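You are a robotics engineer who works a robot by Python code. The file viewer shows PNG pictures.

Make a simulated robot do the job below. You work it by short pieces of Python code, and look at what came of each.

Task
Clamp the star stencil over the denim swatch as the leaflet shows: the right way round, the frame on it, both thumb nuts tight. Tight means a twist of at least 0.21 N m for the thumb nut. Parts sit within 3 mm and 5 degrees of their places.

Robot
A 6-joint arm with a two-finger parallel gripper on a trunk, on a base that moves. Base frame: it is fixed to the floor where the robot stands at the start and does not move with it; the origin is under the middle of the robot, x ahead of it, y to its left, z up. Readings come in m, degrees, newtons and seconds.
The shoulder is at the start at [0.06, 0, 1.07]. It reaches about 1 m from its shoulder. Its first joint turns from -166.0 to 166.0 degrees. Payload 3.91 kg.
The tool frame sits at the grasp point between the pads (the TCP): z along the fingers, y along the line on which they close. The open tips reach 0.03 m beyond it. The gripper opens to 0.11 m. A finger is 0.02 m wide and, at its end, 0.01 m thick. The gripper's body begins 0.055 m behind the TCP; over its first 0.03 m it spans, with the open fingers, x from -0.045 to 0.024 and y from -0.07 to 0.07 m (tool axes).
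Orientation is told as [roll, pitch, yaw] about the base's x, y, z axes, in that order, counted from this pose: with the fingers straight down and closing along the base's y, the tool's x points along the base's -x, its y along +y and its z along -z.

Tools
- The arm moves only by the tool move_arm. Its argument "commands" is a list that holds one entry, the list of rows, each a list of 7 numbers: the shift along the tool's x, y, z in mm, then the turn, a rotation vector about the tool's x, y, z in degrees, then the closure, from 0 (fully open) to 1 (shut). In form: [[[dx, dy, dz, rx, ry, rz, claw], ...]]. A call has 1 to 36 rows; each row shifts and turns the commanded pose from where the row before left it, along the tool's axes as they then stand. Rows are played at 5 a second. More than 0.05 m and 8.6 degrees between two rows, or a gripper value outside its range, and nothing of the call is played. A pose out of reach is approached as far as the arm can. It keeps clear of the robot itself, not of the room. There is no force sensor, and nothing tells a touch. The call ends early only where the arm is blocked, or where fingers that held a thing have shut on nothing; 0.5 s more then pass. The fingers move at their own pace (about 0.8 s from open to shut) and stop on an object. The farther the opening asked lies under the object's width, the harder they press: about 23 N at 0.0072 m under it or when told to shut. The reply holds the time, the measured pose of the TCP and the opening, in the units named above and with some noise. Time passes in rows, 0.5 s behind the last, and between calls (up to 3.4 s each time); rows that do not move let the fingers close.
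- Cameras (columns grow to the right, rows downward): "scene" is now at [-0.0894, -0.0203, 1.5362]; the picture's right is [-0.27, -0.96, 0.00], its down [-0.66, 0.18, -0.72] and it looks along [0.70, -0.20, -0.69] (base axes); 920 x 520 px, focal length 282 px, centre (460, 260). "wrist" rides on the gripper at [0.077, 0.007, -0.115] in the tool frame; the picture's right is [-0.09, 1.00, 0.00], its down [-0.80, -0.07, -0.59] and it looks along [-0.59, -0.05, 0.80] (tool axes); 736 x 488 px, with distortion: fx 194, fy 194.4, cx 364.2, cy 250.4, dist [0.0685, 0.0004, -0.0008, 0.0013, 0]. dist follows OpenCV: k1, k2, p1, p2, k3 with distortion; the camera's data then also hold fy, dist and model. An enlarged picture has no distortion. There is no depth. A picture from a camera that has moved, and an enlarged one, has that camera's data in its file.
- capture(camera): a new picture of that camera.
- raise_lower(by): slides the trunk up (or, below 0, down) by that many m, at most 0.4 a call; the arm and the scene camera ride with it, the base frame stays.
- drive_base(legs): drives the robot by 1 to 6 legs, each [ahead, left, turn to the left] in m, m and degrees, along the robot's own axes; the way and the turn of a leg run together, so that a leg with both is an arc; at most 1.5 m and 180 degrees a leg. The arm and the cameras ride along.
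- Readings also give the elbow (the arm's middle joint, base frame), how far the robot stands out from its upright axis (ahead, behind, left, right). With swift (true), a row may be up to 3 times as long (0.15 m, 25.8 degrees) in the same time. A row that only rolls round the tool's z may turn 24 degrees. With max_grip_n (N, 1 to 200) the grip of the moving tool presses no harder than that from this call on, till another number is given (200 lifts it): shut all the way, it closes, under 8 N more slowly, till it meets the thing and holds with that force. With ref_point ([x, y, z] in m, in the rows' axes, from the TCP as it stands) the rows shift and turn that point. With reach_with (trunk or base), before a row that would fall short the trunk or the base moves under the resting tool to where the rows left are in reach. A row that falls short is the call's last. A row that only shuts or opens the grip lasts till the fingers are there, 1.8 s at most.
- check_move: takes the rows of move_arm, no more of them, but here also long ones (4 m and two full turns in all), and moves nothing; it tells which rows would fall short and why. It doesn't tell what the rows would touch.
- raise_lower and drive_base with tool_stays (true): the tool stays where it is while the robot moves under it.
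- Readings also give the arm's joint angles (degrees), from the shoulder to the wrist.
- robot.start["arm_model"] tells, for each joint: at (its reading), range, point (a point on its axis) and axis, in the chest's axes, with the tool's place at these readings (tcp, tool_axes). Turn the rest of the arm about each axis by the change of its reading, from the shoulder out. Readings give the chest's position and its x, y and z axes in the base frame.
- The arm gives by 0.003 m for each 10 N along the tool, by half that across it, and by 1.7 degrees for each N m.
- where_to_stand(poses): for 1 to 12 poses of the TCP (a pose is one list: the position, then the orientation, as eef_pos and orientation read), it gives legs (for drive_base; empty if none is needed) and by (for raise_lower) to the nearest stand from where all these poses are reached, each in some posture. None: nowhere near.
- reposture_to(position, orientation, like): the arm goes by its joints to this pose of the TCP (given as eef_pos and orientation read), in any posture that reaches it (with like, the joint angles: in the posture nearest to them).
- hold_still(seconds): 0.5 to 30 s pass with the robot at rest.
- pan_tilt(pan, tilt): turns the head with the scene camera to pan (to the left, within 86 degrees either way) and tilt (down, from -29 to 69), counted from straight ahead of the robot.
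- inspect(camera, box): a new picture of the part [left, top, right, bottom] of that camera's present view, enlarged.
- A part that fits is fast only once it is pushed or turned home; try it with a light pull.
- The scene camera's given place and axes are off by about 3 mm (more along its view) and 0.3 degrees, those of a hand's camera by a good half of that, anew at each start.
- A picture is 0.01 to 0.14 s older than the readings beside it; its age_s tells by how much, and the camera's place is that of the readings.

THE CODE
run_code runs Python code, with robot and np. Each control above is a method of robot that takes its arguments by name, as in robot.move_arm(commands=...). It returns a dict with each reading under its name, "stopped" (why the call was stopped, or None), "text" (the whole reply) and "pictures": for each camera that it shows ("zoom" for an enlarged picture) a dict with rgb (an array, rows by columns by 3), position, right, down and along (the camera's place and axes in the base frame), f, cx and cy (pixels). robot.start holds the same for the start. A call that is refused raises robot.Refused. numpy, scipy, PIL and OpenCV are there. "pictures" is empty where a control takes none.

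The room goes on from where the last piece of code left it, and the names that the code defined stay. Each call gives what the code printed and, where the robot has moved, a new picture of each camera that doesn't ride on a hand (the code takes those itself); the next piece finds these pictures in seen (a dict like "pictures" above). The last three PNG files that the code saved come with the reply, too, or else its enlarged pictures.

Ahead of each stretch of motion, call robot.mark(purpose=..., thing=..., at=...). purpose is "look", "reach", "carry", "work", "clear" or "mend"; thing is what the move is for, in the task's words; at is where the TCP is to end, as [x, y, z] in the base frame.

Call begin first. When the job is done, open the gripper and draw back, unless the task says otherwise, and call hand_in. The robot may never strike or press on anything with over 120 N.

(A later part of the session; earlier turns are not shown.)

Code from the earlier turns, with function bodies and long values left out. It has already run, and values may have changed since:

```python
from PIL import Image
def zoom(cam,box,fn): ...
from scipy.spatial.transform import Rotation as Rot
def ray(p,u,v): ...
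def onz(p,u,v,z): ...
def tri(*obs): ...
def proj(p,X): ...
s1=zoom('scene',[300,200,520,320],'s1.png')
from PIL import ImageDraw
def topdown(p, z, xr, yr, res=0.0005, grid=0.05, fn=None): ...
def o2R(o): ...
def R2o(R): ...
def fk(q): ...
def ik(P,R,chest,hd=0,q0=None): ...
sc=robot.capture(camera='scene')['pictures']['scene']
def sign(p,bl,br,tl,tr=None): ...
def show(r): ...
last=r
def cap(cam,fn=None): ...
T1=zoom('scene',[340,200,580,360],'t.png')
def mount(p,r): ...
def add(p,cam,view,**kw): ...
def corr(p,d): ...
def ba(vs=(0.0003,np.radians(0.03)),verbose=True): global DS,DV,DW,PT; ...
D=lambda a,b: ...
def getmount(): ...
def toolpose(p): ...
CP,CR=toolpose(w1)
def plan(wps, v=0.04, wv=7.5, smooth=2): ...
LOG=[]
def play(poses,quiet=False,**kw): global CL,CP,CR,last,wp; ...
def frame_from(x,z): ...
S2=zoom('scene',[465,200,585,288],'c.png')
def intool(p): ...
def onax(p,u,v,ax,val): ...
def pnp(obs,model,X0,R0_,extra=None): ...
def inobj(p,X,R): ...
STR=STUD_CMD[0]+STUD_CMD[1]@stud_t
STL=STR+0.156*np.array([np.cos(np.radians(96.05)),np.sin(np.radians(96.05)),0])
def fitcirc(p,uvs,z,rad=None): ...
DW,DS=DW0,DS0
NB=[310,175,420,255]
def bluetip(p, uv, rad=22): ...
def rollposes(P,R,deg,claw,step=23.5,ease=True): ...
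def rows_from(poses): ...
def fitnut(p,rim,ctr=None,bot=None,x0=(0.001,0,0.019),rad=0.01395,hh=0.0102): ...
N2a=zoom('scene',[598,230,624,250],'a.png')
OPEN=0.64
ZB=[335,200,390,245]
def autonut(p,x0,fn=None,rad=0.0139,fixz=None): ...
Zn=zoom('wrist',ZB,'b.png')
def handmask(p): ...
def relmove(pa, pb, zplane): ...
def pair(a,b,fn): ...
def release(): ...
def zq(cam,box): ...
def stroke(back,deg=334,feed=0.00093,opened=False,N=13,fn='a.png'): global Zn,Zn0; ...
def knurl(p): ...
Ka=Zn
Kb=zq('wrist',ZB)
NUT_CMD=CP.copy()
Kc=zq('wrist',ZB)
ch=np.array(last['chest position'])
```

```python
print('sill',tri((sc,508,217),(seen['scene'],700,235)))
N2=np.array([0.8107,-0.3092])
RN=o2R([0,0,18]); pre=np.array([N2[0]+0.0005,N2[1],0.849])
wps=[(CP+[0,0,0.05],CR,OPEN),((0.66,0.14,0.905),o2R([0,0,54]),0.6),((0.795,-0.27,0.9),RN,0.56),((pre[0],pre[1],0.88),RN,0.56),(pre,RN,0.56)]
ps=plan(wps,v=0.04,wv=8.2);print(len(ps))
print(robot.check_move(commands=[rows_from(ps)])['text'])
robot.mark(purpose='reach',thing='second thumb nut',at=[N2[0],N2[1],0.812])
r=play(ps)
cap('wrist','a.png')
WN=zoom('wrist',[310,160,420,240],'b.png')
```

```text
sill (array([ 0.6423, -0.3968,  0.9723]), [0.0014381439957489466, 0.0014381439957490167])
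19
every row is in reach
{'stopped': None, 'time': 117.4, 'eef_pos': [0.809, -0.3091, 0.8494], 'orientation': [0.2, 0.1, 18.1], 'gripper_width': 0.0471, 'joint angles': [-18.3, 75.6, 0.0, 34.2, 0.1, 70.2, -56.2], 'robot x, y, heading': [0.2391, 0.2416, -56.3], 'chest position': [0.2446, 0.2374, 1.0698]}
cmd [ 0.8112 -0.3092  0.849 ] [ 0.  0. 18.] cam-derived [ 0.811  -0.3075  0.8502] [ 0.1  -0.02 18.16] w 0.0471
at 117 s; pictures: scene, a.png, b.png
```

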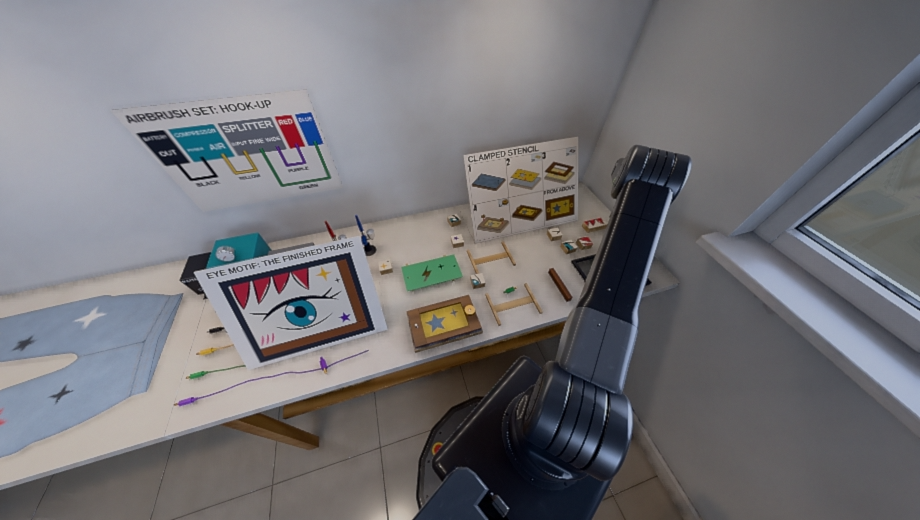

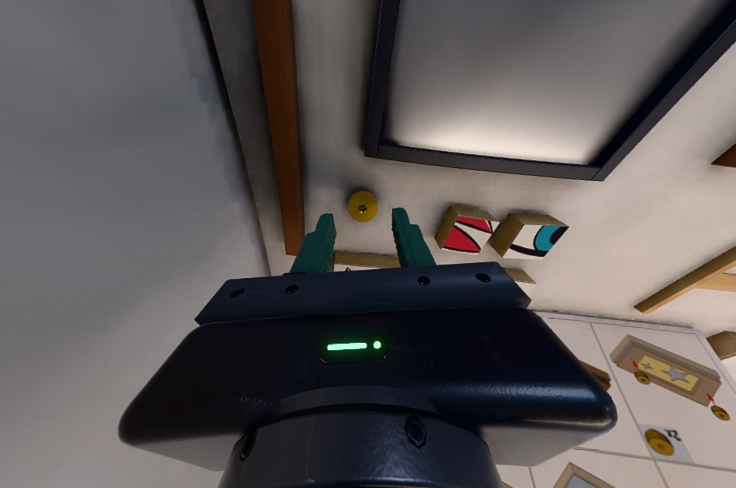

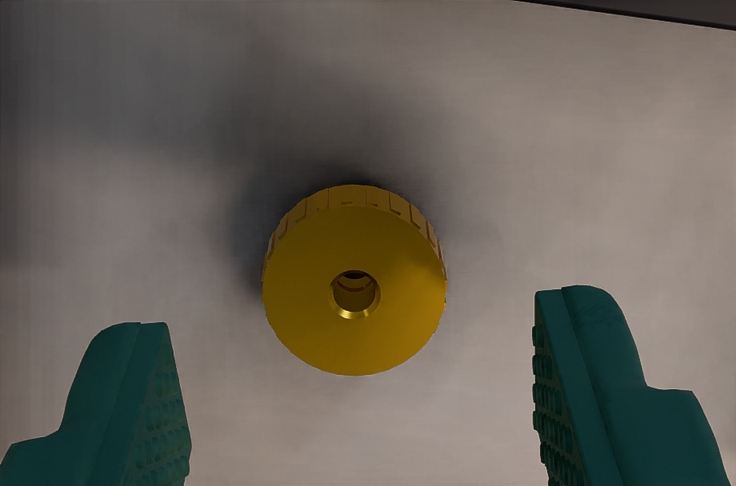

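```python
B9=zoom('scene',[398,285,495,355],'c.png')
c=onax(intool(WN),354.5,294.5,2,0.0557);print(c,autonut(WN,c))
G=CP+CR@np.array([c[0]-0.0006,c[1],0]);G[2]=0.8122
r=play(plan([(G,CR,0.58)],v=0.014))
WN2=zoom('wrist',ZB,'b.png')
print(autonut(WN2,(0.0006,0,0.0184)))
```

```text
[ 0.0002 -0.0005  0.0557] (array([ 0.0015, -0.0006,  0.0532]), array([-0.1,  0.4]), np.float64(0.6370288345703637))
{'stopped': None, 'time': 118.4, 'eef_pos': [0.8099, -0.3097, 0.8121], 'orientation': [0.3, 0.1, 18.1], 'gripper_width': 0.0471, 'joint angles': [-18.3, 79.0, 0.0, 33.3, 0.1, 67.9, -56.2], 'robot x, y, heading': [0.2392, 0.2416, -56.3], 'chest position': [0.2448, 0.2372, 1.0697]}
cmd [ 0.8117 -0.3096  0.8122] [ 0.  0. 18.] cam-derived [ 0.8107 -0.3085  0.8124] [ 0.27  0.03 18.18] w 0.0471
(array([0.0021, 0.0004, 0.0162]), array([ 0.2, -1.8]), np.float64(0.23560089148368102))
at 118 s; pictures: scene, c.png, b.png
```

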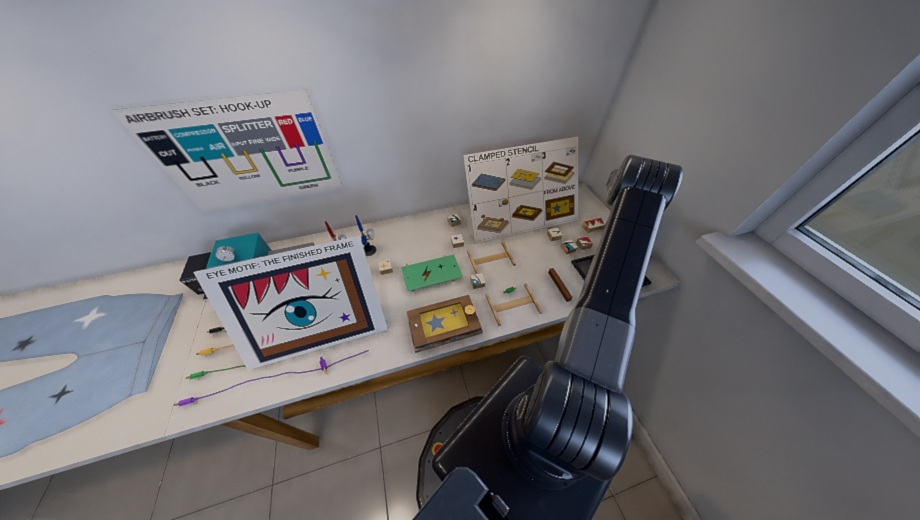

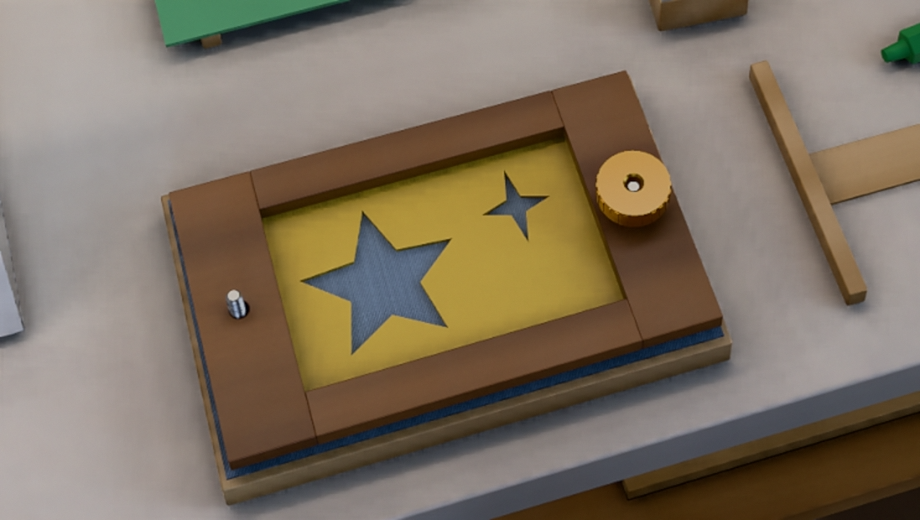

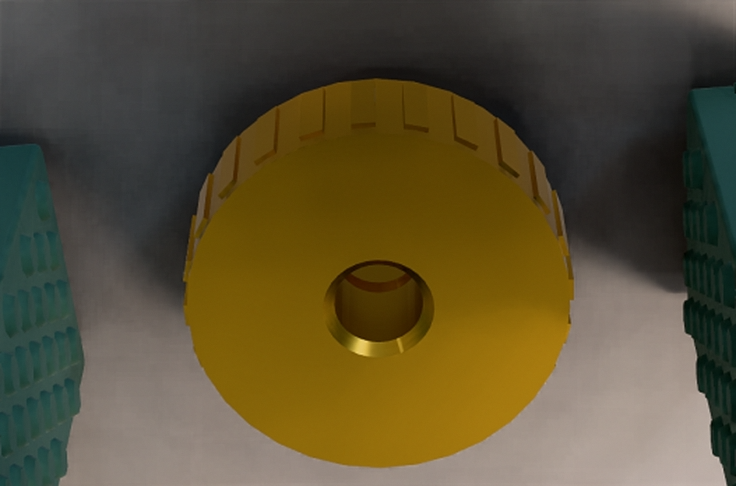

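```python
r=play([(CP,CR,1.0)],max_grip_n=200)
assert 0.024<r['gripper_width']<0.031
H=NUT_CMD+(STL-STR);H[2]=0.886;print(H)
RT=o2R([0,0,211])
robot.mark(purpose='carry',thing='second thumb nut',at=[H[0],H[1],0.843])
wps=[(CP+[0,0,0.055],CR,1),((0.765,-0.18,0.905),o2R([0,0,52]),1),((0.67,0.13,0.915),o2R([0,0,135]),1),((H[0]+.003,H[1]-.015,0.905),o2R([0,0,209]),1),(H,RT,1)]
ps=plan(wps,v=0.035,wv=8.3);print(len(ps))
print(robot.check_move(commands=[rows_from(ps)])['text'])
r=play(ps)
WN3=zoom('wrist',NB,'a.png')
WN4=zoom('wrist',[250,130,480,275],'b.png')
Z2=zoom('scene',[360,255,470,355],'c.png')
```

```text
{'stopped': None, 'time': 119.5, 'eef_pos': [0.8101, -0.3102, 0.8125], 'orientation': [0.2, 0.0, 18.1], 'gripper_width': 0.0265, 'joint angles': [-18.2, 78.9, 0.0, 33.2, 0.2, 67.8, -56.2], 'robot x, y, heading': [0.2391, 0.2416, -56.3], 'chest position': [0.2446, 0.2373, 1.0698]}
cmd [ 0.8117 -0.3096  0.8122] [ 0.  0. 18.] cam-derived [ 0.8122 -0.3096  0.8126] [ 0.1  -0.06 18.06] w 0.0265
[0.5991 0.4146 0.886 ]
27
every row is in reach
{'stopped': None, 'time': 126.1, 'eef_pos': [0.5967, 0.4146, 0.8857], 'orientation': [0.3, 0.2, -149.3], 'gripper_width': 0.0265, 'joint angles': [-101.0, 41.2, 0.0, 108.5, -0.6, 30.1, -165.5], 'robot x, y, heading': [0.2391, 0.2416, -56.3], 'chest position': [0.2431, 0.2401, 1.0704]}
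cmd [0.5991 0.4146 0.886 ] [   0.    0. -149.] cam-derived [0.5973 0.4153 0.8855] [   0.28    0.15 -149.32] w 0.0265
at 126 s; pictures: scene, a.png, b.png, c.png
```

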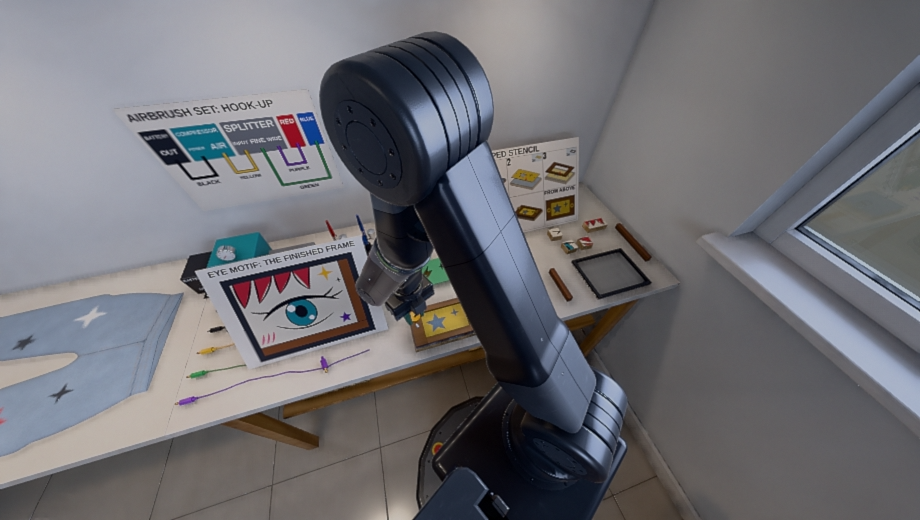

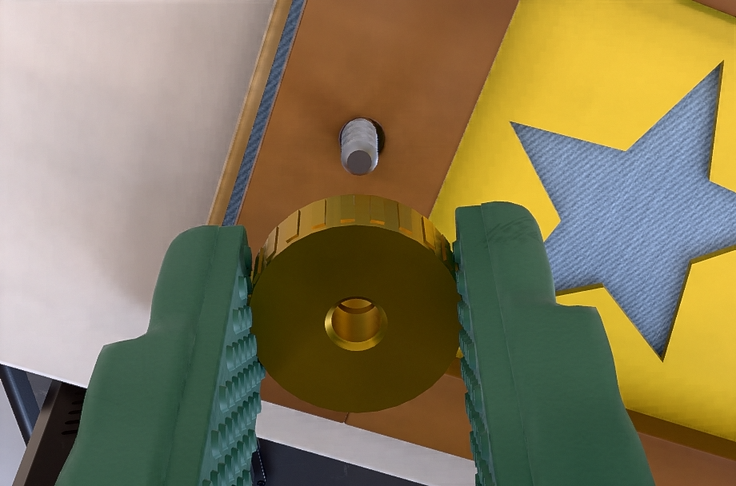

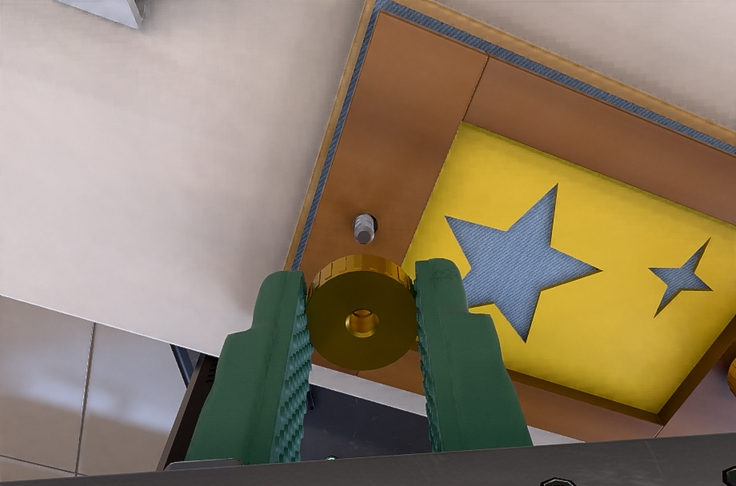

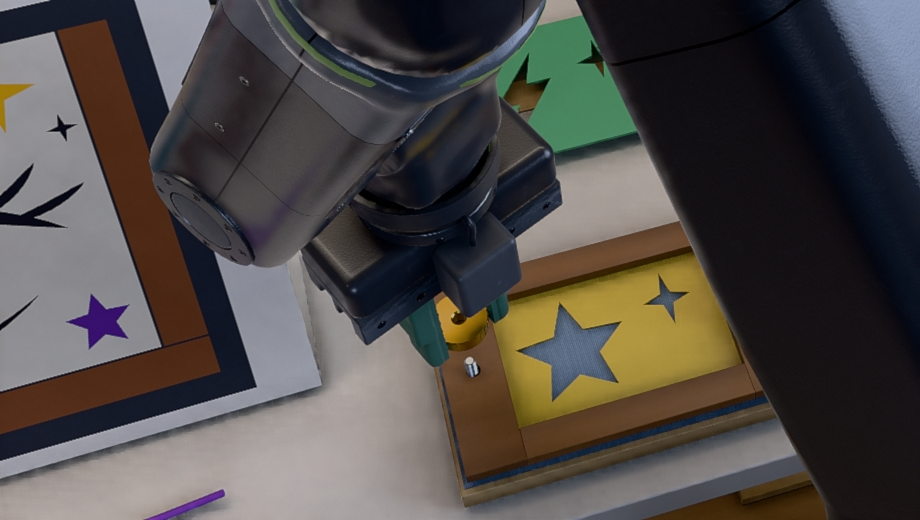

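```python
q=intool(WN3)
st=onax(q,359.5,162,2,0.0686);nc=onax(q,356,324,2,0.0184);print(st,nc,autonut(WN3,nc,fixz=0.0184))
refsL={n:onax(q,*uv,2,0.0881)-st for n,uv in dict(b4=(509,122),b5=(724,60),b3=(663,362)).items()}
q=intool(WN4)
refsL4={n:onax(q,*uv,2,0.0881)-st for n,uv in dict(b4=(443.5,214.5),b5=(557.5,182),b1=(604,271),b2=(525,343.5),a4=(711,236.5),a3=(647.5,267.5)).items()}
P=CP+CR@np.r_[(st-nc)[:2],0];P[2]=0.8522
r=play(plan([(P,CR,1)],v=0.014))
WN5=zoom('wrist',NB,'a.png')
WN6=zoom('wrist',[250,130,480,275],'b.png')
q=intool(WN5);print('aligned at',proj(q,refsL['b4']+[nc[0],nc[1],0.0348]))
```

```text
[0.0016 0.0003 0.0686] [ 0.0004 -0.0001  0.0184] (array([ 0.0005, -0.0001,  0.0184]), array([0.1, 0.3]), np.float64(0.2778396697772009))
{'stopped': None, 'time': 127.3, 'eef_pos': [0.5989, 0.4132, 0.8523], 'orientation': [0.3, 0.3, -149.3], 'gripper_width': 0.0265, 'joint angles': [-100.7, 46.2, 0.0, 108.3, -0.7, 25.3, -165.7], 'robot x, y, heading': [0.2391, 0.2416, -56.3], 'chest position': [0.2432, 0.2401, 1.0704]}
cmd [0.6003 0.4149 0.8522] [   0.    0. -149.] cam-derived [0.5992 0.4147 0.8513] [   0.24    0.17 -149.26] w 0.0265
aligned at [[528.1531 210.3625]]
at 127 s; pictures: scene, a.png, b.png
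```

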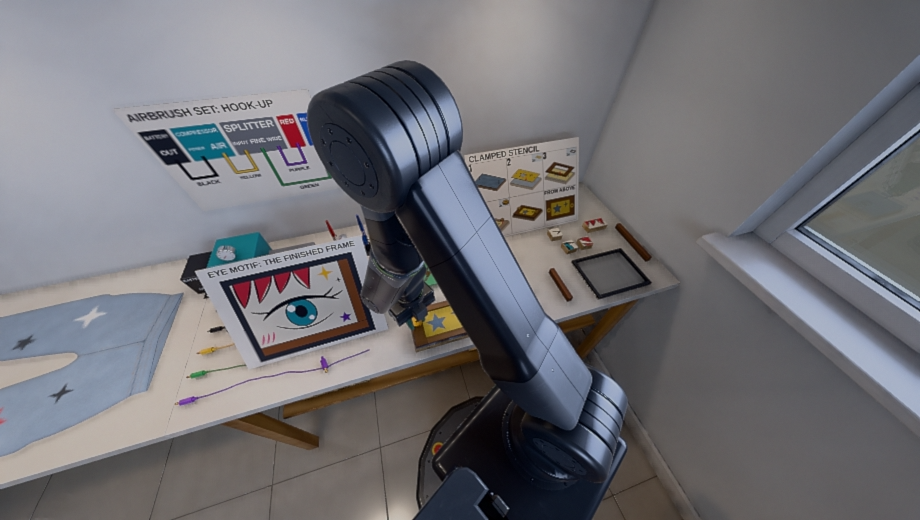

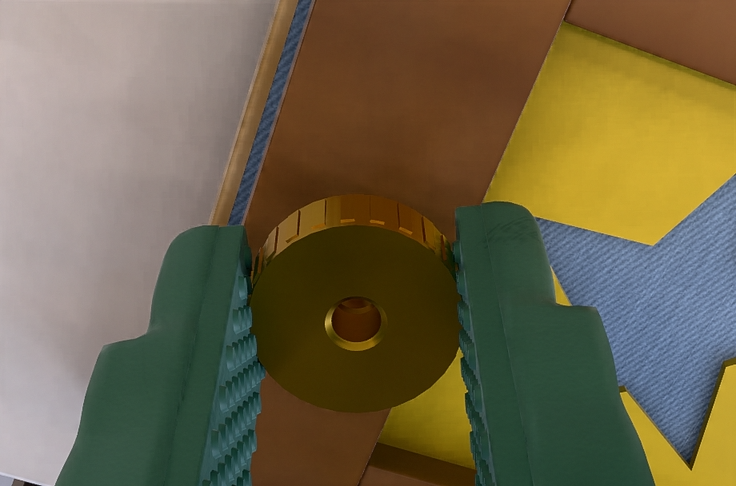

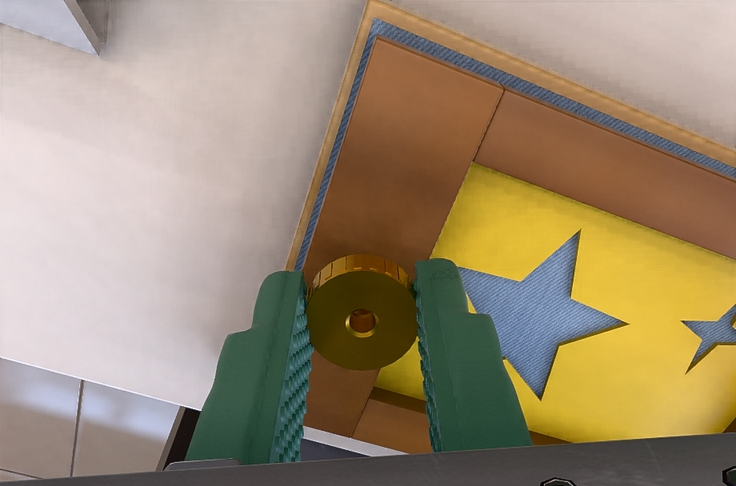

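```python
q=intool(WN5);print(onax(q,691,471,2,0.0543)-refsL['b3'])
q=intool(WN6)
for n,uv in dict(b5=(581,227.5),b1=(630,323.5),b2=(541,400.5),a3=(680.5,321)).items(): print(n,onax(q,*uv,2,0.0543)-refsL4[n])
```

```text
[-0.0001 -0.0014  0.0348]
b5 [ 0.     -0.0012  0.0348]
b1 [ 0.0003 -0.0017  0.0348]
b2 [ 0.0003 -0.0011  0.0348]
a3 [-0.0002 -0.0013  0.0348]
at 127 s; pictures: none, as the robot has not moved
```

```python
P=CP+CR@np.array([-0.0004,-0.0012,0.001])
r=play([(P,CR,1),(P,CR,1)])
WN5=zoom('wrist',[325,180,435,260],'a.png')
q=intool(WN5);print('aligned at',proj(q,refsL['b3']+[nc[0],nc[1],0.0338]))
```

```text
{'stopped': None, 'time': 127.7, 'eef_pos': [0.5971, 0.4159, 0.8522], 'orientation': [0.3, 0.3, -149.3], 'gripper_width': 0.0265, 'joint angles': [-101.1, 46.3, 0.0, 108.4, -0.7, 25.1, -165.3], 'robot x, y, heading': [0.2391, 0.2416, -56.3], 'chest position': [0.2432, 0.2402, 1.0704]}
cmd [0.5994 0.4157 0.8512] [   0.    0. -149.] cam-derived [0.5971 0.4165 0.8512] [   0.25    0.16 -149.25] w 0.0265
aligned at [[609.2932 441.1667]]
at 128 s; pictures: scene, a.png
```

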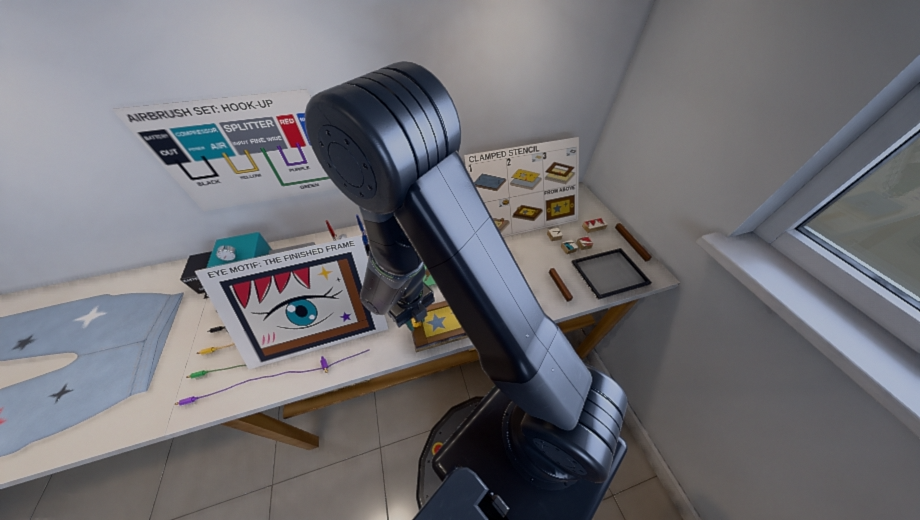

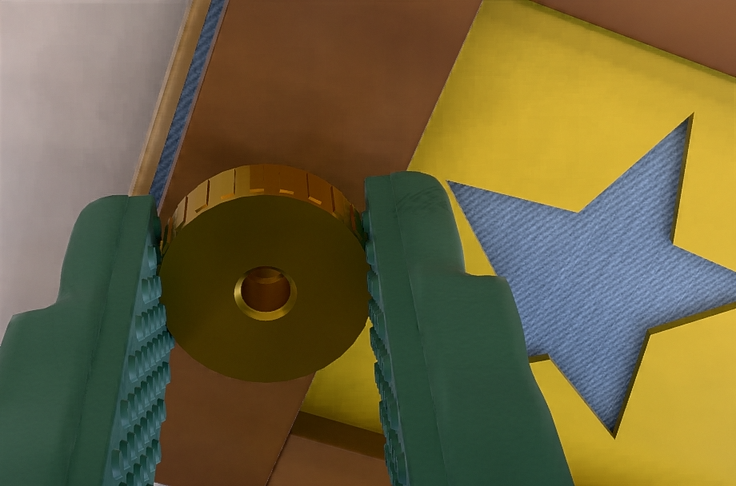

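```python
for n,uv in dict(b3=(615,439),b4=(445,179),b5=(694,111.5)).items(): print(n,onax(q,*uv,2,0.0533)-refsL[n])
P=CP+CR@np.array([0.0002,0.0005,0])
r=play([(P+[0,0,-dz],CR,1) for dz in (0.0005,0.002,0.004,0.0062,0.008,0.0093)])
Zn=zoom('wrist',ZB,'a.png')
WN5=zoom('wrist',[325,180,435,260],'b.png')
q=intool(WN5);print('aligned at',[proj(q,refsL[k]+[nc[0],nc[1],0.025]) for k in('b3','b4','b5')], autonut(Zn,nc,fixz=0.0184))
```

```text
b3 [0.0008 0.0009 0.0338]
b4 [0.001  0.0009 0.0338]
b5 [0.0008 0.0008 0.0338]
{'stopped': None, 'time': 129.1, 'eef_pos': [0.5975, 0.4145, 0.843], 'orientation': [0.3, 0.2, -149.3], 'gripper_width': 0.0265, 'joint angles': [-100.9, 47.6, 0.0, 108.3, -0.7, 24.0, -165.5], 'robot x, y, heading': [0.2392, 0.2416, -56.3], 'chest position': [0.2433, 0.2402, 1.0704]}
cmd [0.5998 0.4154 0.8419] [   0.    0. -149.] cam-derived [0.5988 0.4144 0.8427] [   0.29    0.13 -149.26] w 0.0265
aligned at [array([[620.7804, 472.1725]]), array([[444.8019, 208.6799]]), array([[704.4994, 138.58  ]])] (array([ 0.0008, -0.0001,  0.0184]), array([0.3, 0.2]), np.float64(0.22946363956327132))
at 129 s; pictures: scene, a.png, b.png
```

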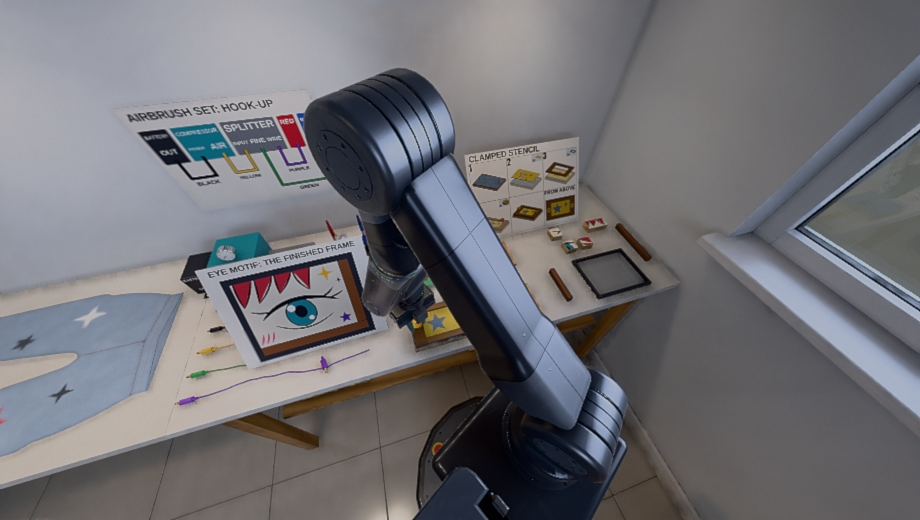

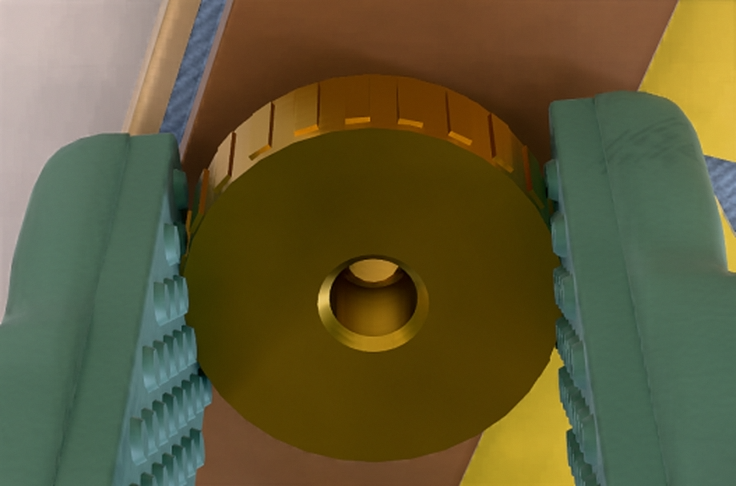

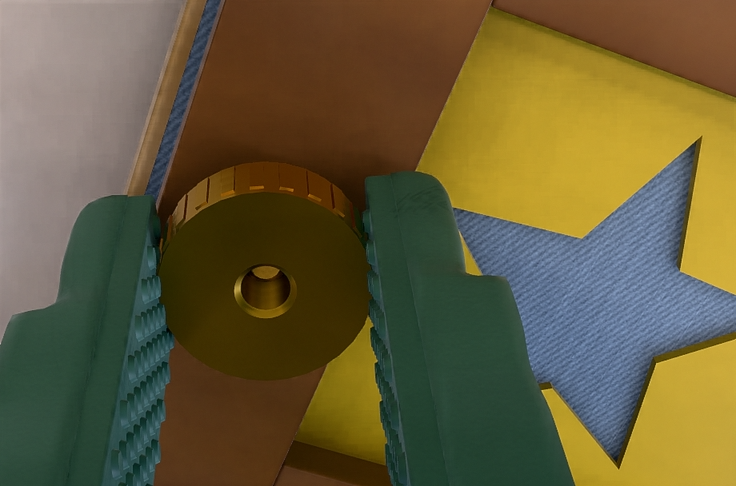

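```python
qt=corr(T1,DS)
BRs=onz(qt,226,421,0.78);BLs=onz(corr(seen['scene'],DS),247,368,0.78);e=(BRs-BLs)/np.linalg.norm(BRs-BLs)
o,d=ray(qt,135,116);TRs=o+d*((BRs-o)@e)/(d@e);print(BRs,TRs)
E=np.array([BRs+(TRs-BRs)*t for t in np.linspace(0,1,11)])
for x in E: print(x.round(3),round(np.linalg.norm(x[:2]-CP[:2]),3))
p=cap('wrist');I=Image.fromarray(p['rgb']);dr=ImageDraw.Draw(I)
for u,v in proj(corr(p,DW),E[:5]): dr.ellipse([u-3,v-3,u+3,v+3],outline=(255,0,0))
I.save('a.png')
# camera housing size, from the earlier scene picture at the stencil
P_,R_=LOG[0][0],LOG[0][1];qq=inobj(corr(S2,DS),P_,R_)
print([onax(qq,*uv,1,0.007).round(3) for uv in [(335,38),(355,78),(398,60),(352,5)]])
```

```text
[0.6168 0.499  0.78  ] [0.7427 0.5125 1.0379]
[0.617 0.499 0.78 ] 0.085
[0.629 0.5   0.806] 0.09
[0.642 0.502 0.832] 0.096
[0.655 0.503 0.857] 0.103
[0.667 0.504 0.883] 0.112
[0.68  0.506 0.909] 0.121
[0.692 0.507 0.935] 0.13
[0.705 0.508 0.961] 0.14
[0.717 0.51  0.986] 0.151
[0.73  0.511 1.012] 0.162
[0.743 0.512 1.038] 0.173
[array([ 0.1  ,  0.007, -0.126]), array([ 0.084,  0.007, -0.099]), array([ 0.063,  0.007, -0.11 ]), array([ 0.096,  0.007, -0.146])]
at 129 s; pictures: a.png
```

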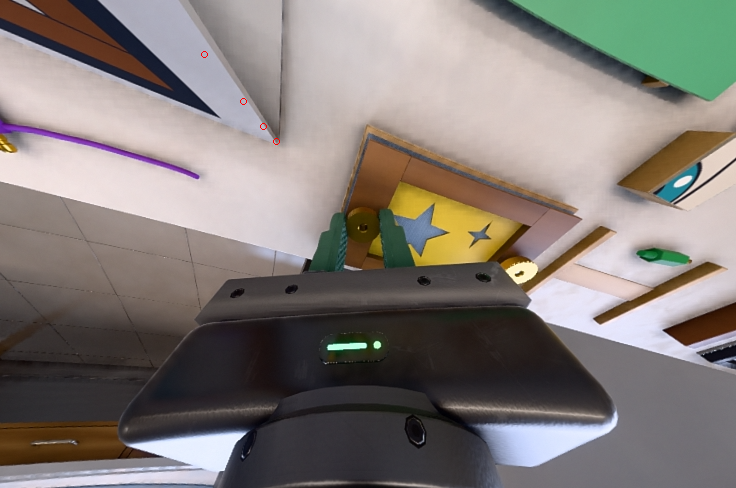

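```python
robot.mark(purpose='work',thing='second thumb nut',at=[CP[0],CP[1],0.8385])
Zn0=Zn
r=play(rollposes(CP,CR,333,1.0,step=22),max_grip_n=17);Zn=zq('wrist',ZB)
pair(Zn0,Zn,'a.png')
Z2=zoom('scene',[360,265,470,355],'c.png')
```

```text
{'stopped': None, 'time': 133.2, 'eef_pos': [0.5982, 0.4149, 0.8424], 'orientation': [-0.1, 0.0, -122.4], 'gripper_width': 0.0266, 'joint angles': [-100.5, 47.7, 0.0, 108.1, 0.4, 24.1, 166.3], 'robot x, y, heading': [0.2391, 0.2416, -56.3], 'chest position': [0.2429, 0.2406, 1.0703]}
cmd [0.5998 0.4154 0.8419] [   0.    0. -122.] cam-derived [0.5991 0.4159 0.8412] [  -0.15    0.08 -122.46] w 0.0266
at 133 s; pictures: scene, a.png, c.png
```

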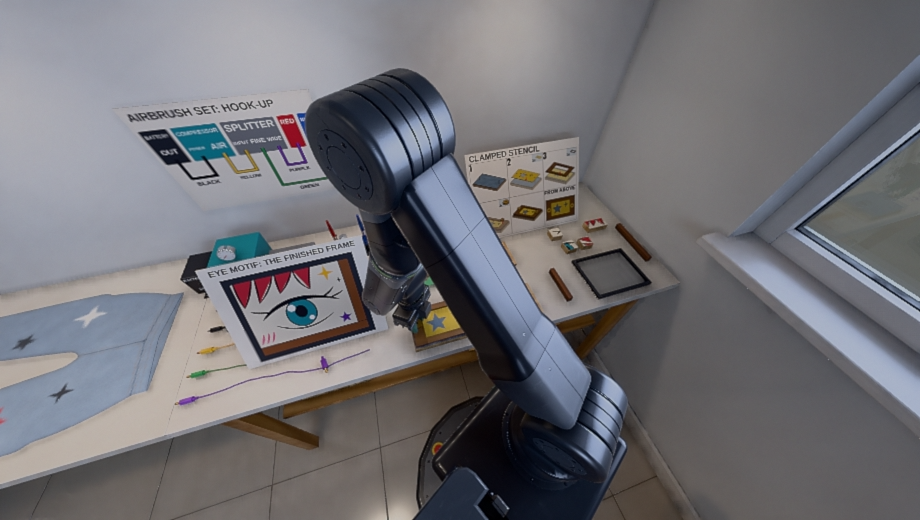

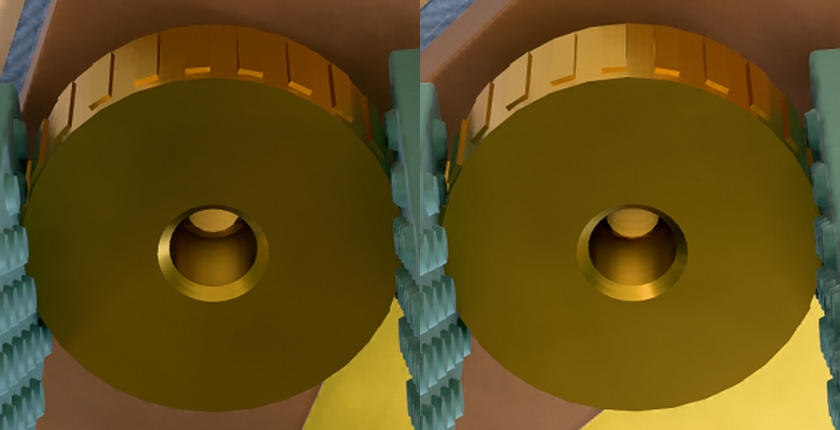

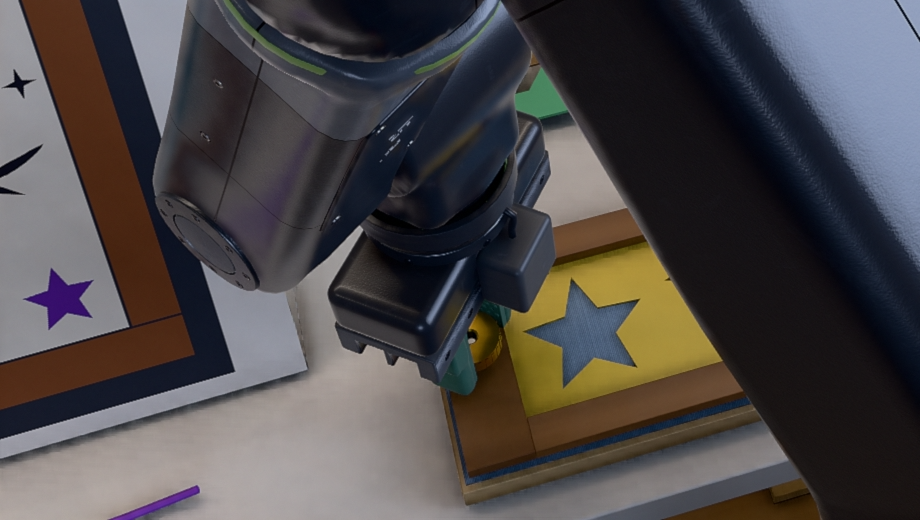

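```python
stroke(335,deg=335,feed=0.00085,N=17,fn='a.png')
assert last['stopped'] is None
stroke(335,deg=335,feed=0.00085,N=17,fn='b.png')
```

```text
cmd [0.5998 0.4154 0.841 ] [   0.    0. -147.] cam-derived [0.5998 0.4155 0.8423] [   0.07    0.18 -147.06] w 0.0269
{'stopped': None, 'time': 142.5, 'eef_pos': [0.5983, 0.4143, 0.8416], 'orientation': [-0.2, -0.1, -122.3], 'gripper_width': 0.0267, 'joint angles': [-100.7, 47.8, 0.0, 108.0, 0.2, 24.1, 166.5], 'robot x, y, heading': [0.2391, 0.2416, -56.3], 'chest position': [0.2432, 0.2402, 1.0703]}
cmd [0.5998 0.4154 0.841 ] [   0.    0. -122.] cam-derived [0.5997 0.4148 0.8405] [  -0.03   -0.11 -122.28] w 0.0267
cmd [0.5998 0.4154 0.8402] [   0.    0. -147.] cam-derived [0.5992 0.415  0.8408] [  -0.03    0.06 -147.19] w 0.0273
{'stopped': None, 'time': 151.8, 'eef_pos': [0.5985, 0.4152, 0.841], 'orientation': [-0.2, 0.0, -122.3], 'gripper_width': 0.0269, 'joint angles': [-100.6, 47.9, 0.0, 108.0, 0.5, 23.8, 166.0], 'robot x, y, heading': [0.2392, 0.2416, -56.3], 'chest position': [0.2433, 0.2405, 1.0703]}
cmd [0.5998 0.4154 0.8402] [   0.    0. -122.] cam-derived [0.5991 0.4151 0.8402] [  -0.25    0.18 -122.32] w 0.0269
at 152 s; pictures: scene, a.png, b.png
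```

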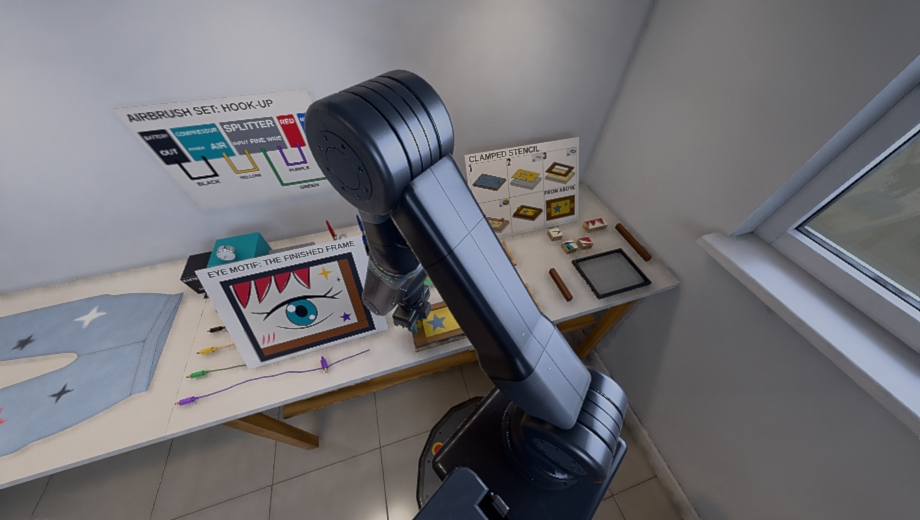

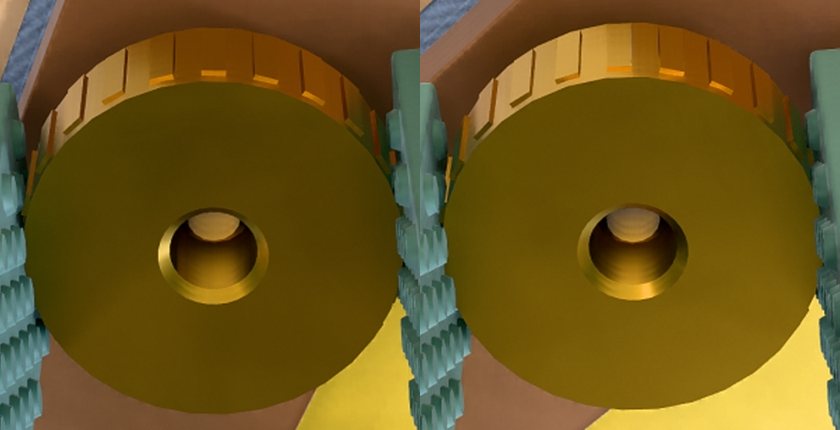

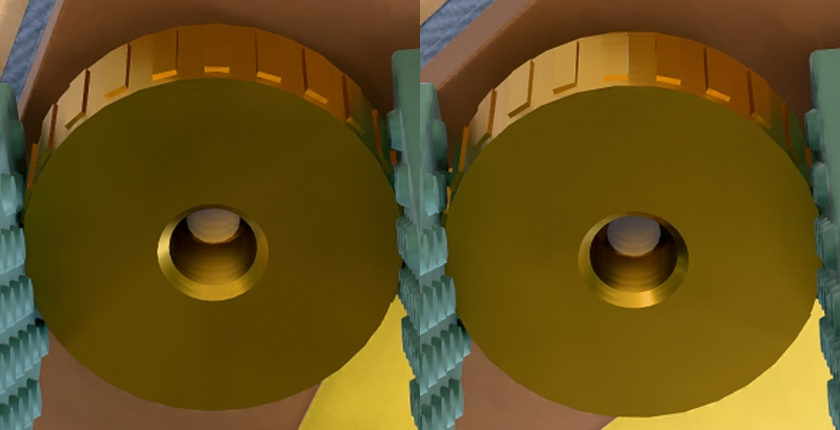

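```python
stroke(335,deg=335,feed=0.00085,N=17,fn='a.png')
release()
```

```text
cmd [0.5998 0.4154 0.8393] [   0.    0. -147.] cam-derived [0.5991 0.4141 0.8406] [   0.1    -0.04 -146.99] w 0.0268
{'stopped': None, 'time': 161.2, 'eef_pos': [0.5981, 0.4158, 0.8389], 'orientation': [0.1, 0.1, -122.5], 'gripper_width': 0.0264, 'joint angles': [-100.6, 48.1, 0.0, 108.1, 0.3, 23.6, 166.6], 'robot x, y, heading': [0.2392, 0.2416, -56.3], 'chest position': [0.2432, 0.2404, 1.0703]}
cmd [0.5998 0.4154 0.8393] [   0.    0. -122.] cam-derived [0.5985 0.4158 0.8396] [  -0.      0.16 -122.49] w 0.0264
cmd [0.5998 0.4154 0.8393] [   0.    0. -122.] cam-derived [0.6008 0.4142 0.8397] [   0.03    0.09 -122.24] w 0.0396
spring on release (array([-0.52,  0.74, -0.35]), array([ 0.035, -0.099, -0.11 ]), 59, 0.127)
at 162 s; pictures: scene, a.png
```

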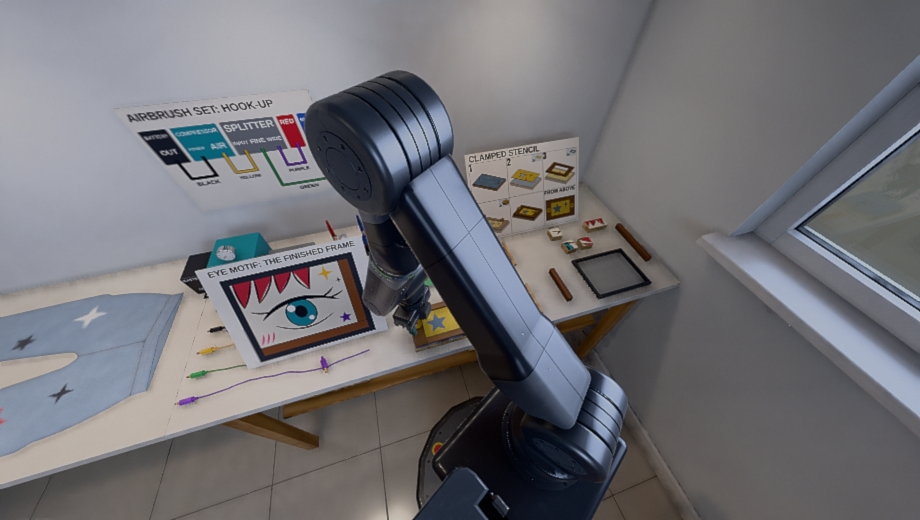

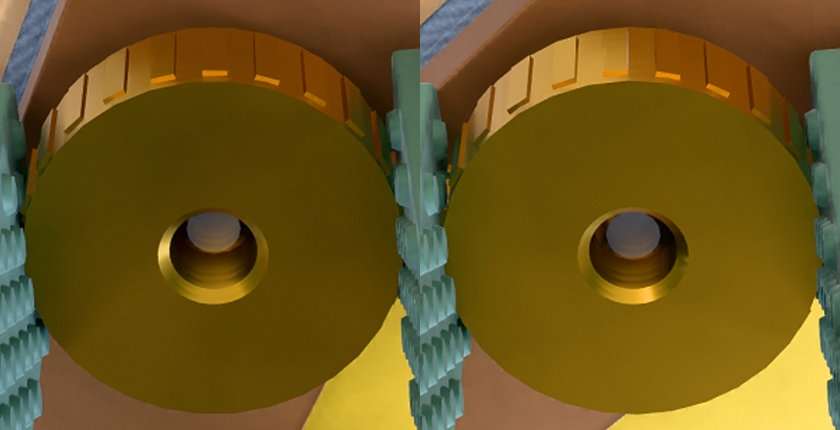

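```python
ps=rollposes(CP,CR,-240,OPEN);R=ps[-1][1]
ps+=[(CP,R,1.0),(CP+[0,0,-0.0003],R,1.0)]
play(ps,quiet=True,max_grip_n=19);Zn0=zq('wrist',ZB)
ang=np.cumsum([10,20,20,20,20,16,12,10,10,10,10,8,6])
r=play([(CP.copy(),CR@Rot.from_euler('z',a,degrees=True).as_matrix(),1.0) for a in ang]);Zn=zq('wrist',ZB)
pair(Zn0,Zn,'a.png')
```

```text
cmd [0.5998 0.4154 0.839 ] [  0.   0. 118.] cam-derived [0.5982 0.4159 0.8401] [ -0.14  -0.09 117.52] w 0.0265
{'stopped': None, 'time': 169.2, 'eef_pos': [0.5984, 0.414, 0.838], 'orientation': [0.0, -0.1, -53.9], 'gripper_width': 0.0267, 'joint angles': [-100.6, 48.2, 0.0, 108.1, -0.2, 23.7, 98.5], 'robot x, y, heading': [0.2392, 0.2415, -56.3], 'chest position': [0.2432, 0.24, 1.0704]}
cmd [0.5998 0.4154 0.839 ] [  0.   0. -54.] cam-derived [0.6001 0.4139 0.8376] [ -0.06  -0.07 -53.94] w 0.0267
at 169 s; pictures: scene, a.png
```

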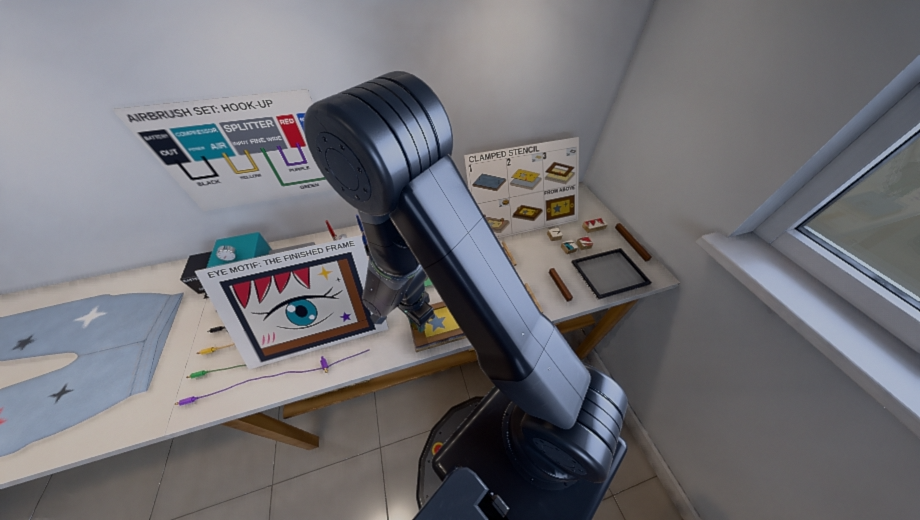

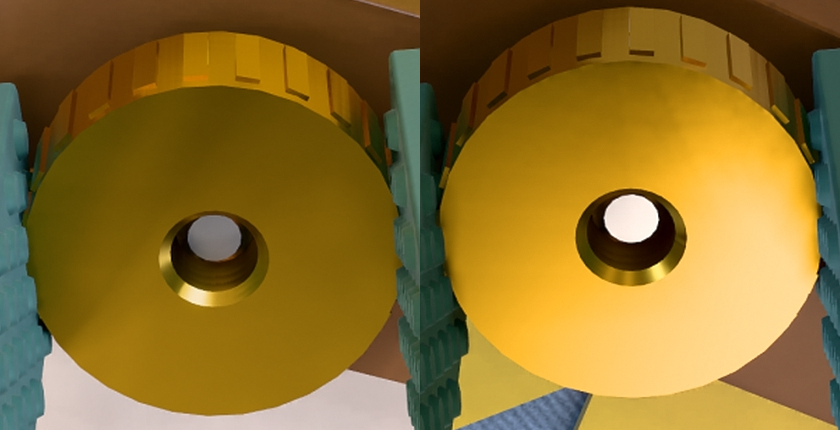

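```python
Ka=Zn
r=play(rollposes(CP,CR,11,1.0,step=4,ease=False),max_grip_n=200);Kb=zq('wrist',ZB)
pair(Ka,Kb,'a.png')
PB=cap('wrist','b.png'); SB=zoom('scene',[360,265,470,355],'c.png'); LB=last
```

```text
{'stopped': None, 'time': 170.1, 'eef_pos': [0.5985, 0.4132, 0.8392], 'orientation': [-0.3, -0.1, -65.0], 'gripper_width': 0.0273, 'joint angles': [-100.6, 48.2, 0.0, 107.9, 0.1, 24.2, 109.3], 'robot x, y, heading': [0.2391, 0.2415, -56.3], 'chest position': [0.2431, 0.24, 1.0703]}
cmd [0.5998 0.4154 0.839 ] [  0.   0. -65.] cam-derived [0.5994 0.4149 0.8401] [ -0.29  -0.   -64.95] w 0.0273
at 170 s; pictures: scene, a.png, b.png, c.png
```

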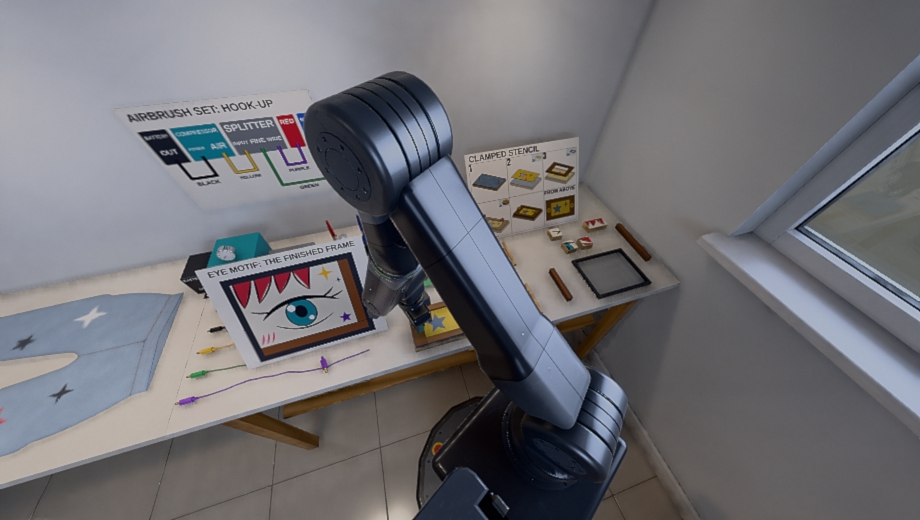

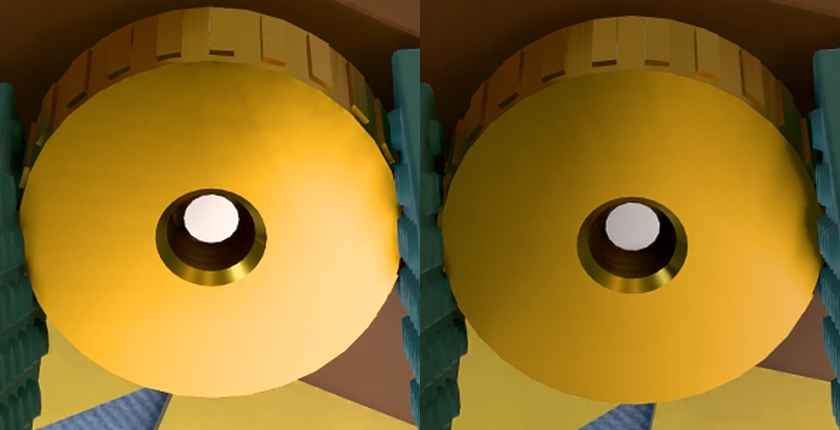

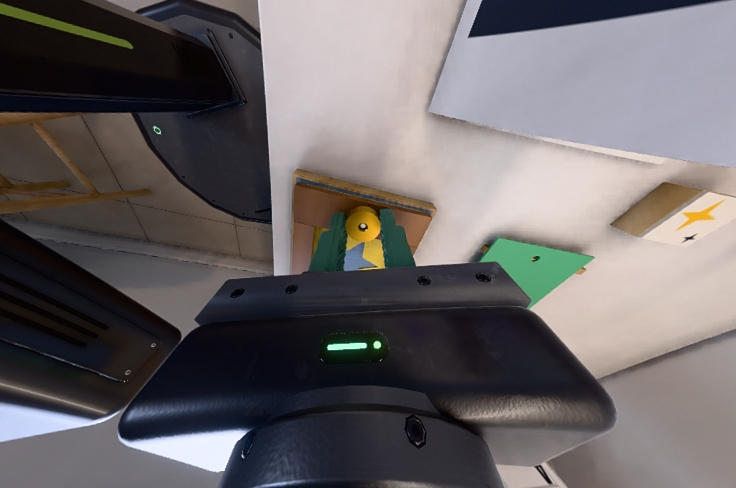

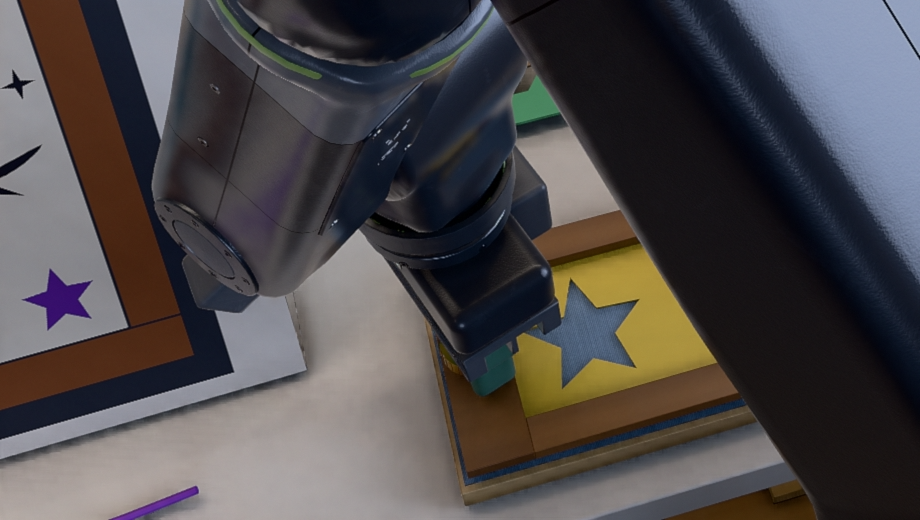

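```python
robot.mark(purpose='clear',thing='second thumb nut',at=[0.62,0.2,1.0])
release()
PC=cap('wrist')
Kc=zq('wrist',ZB);pair(Kb,Kc,'a.png')
print(LB['joint angles'],last['joint angles'],LB['orientation'],last['orientation'])
```

```text
cmd [0.5998 0.4154 0.839 ] [  0.   0. -65.] cam-derived [0.5996 0.4155 0.838 ] [  0.3   -0.01 -65.01] w 0.0393
spring on release (array([0.09, 0.76, 0.52]), array([-0.729, -0.153,  0.087]), 15, 0.067)
[-100.6, 48.2, 0.0, 107.9, 0.1, 24.2, 109.3] [-100.7, 48.1, 0.0, 108.2, -0.3, 23.2, 109.7] [-0.3, -0.1, -65.0] [0.3, 0.0, -65.0]
at 171 s; pictures: scene, a.png
```

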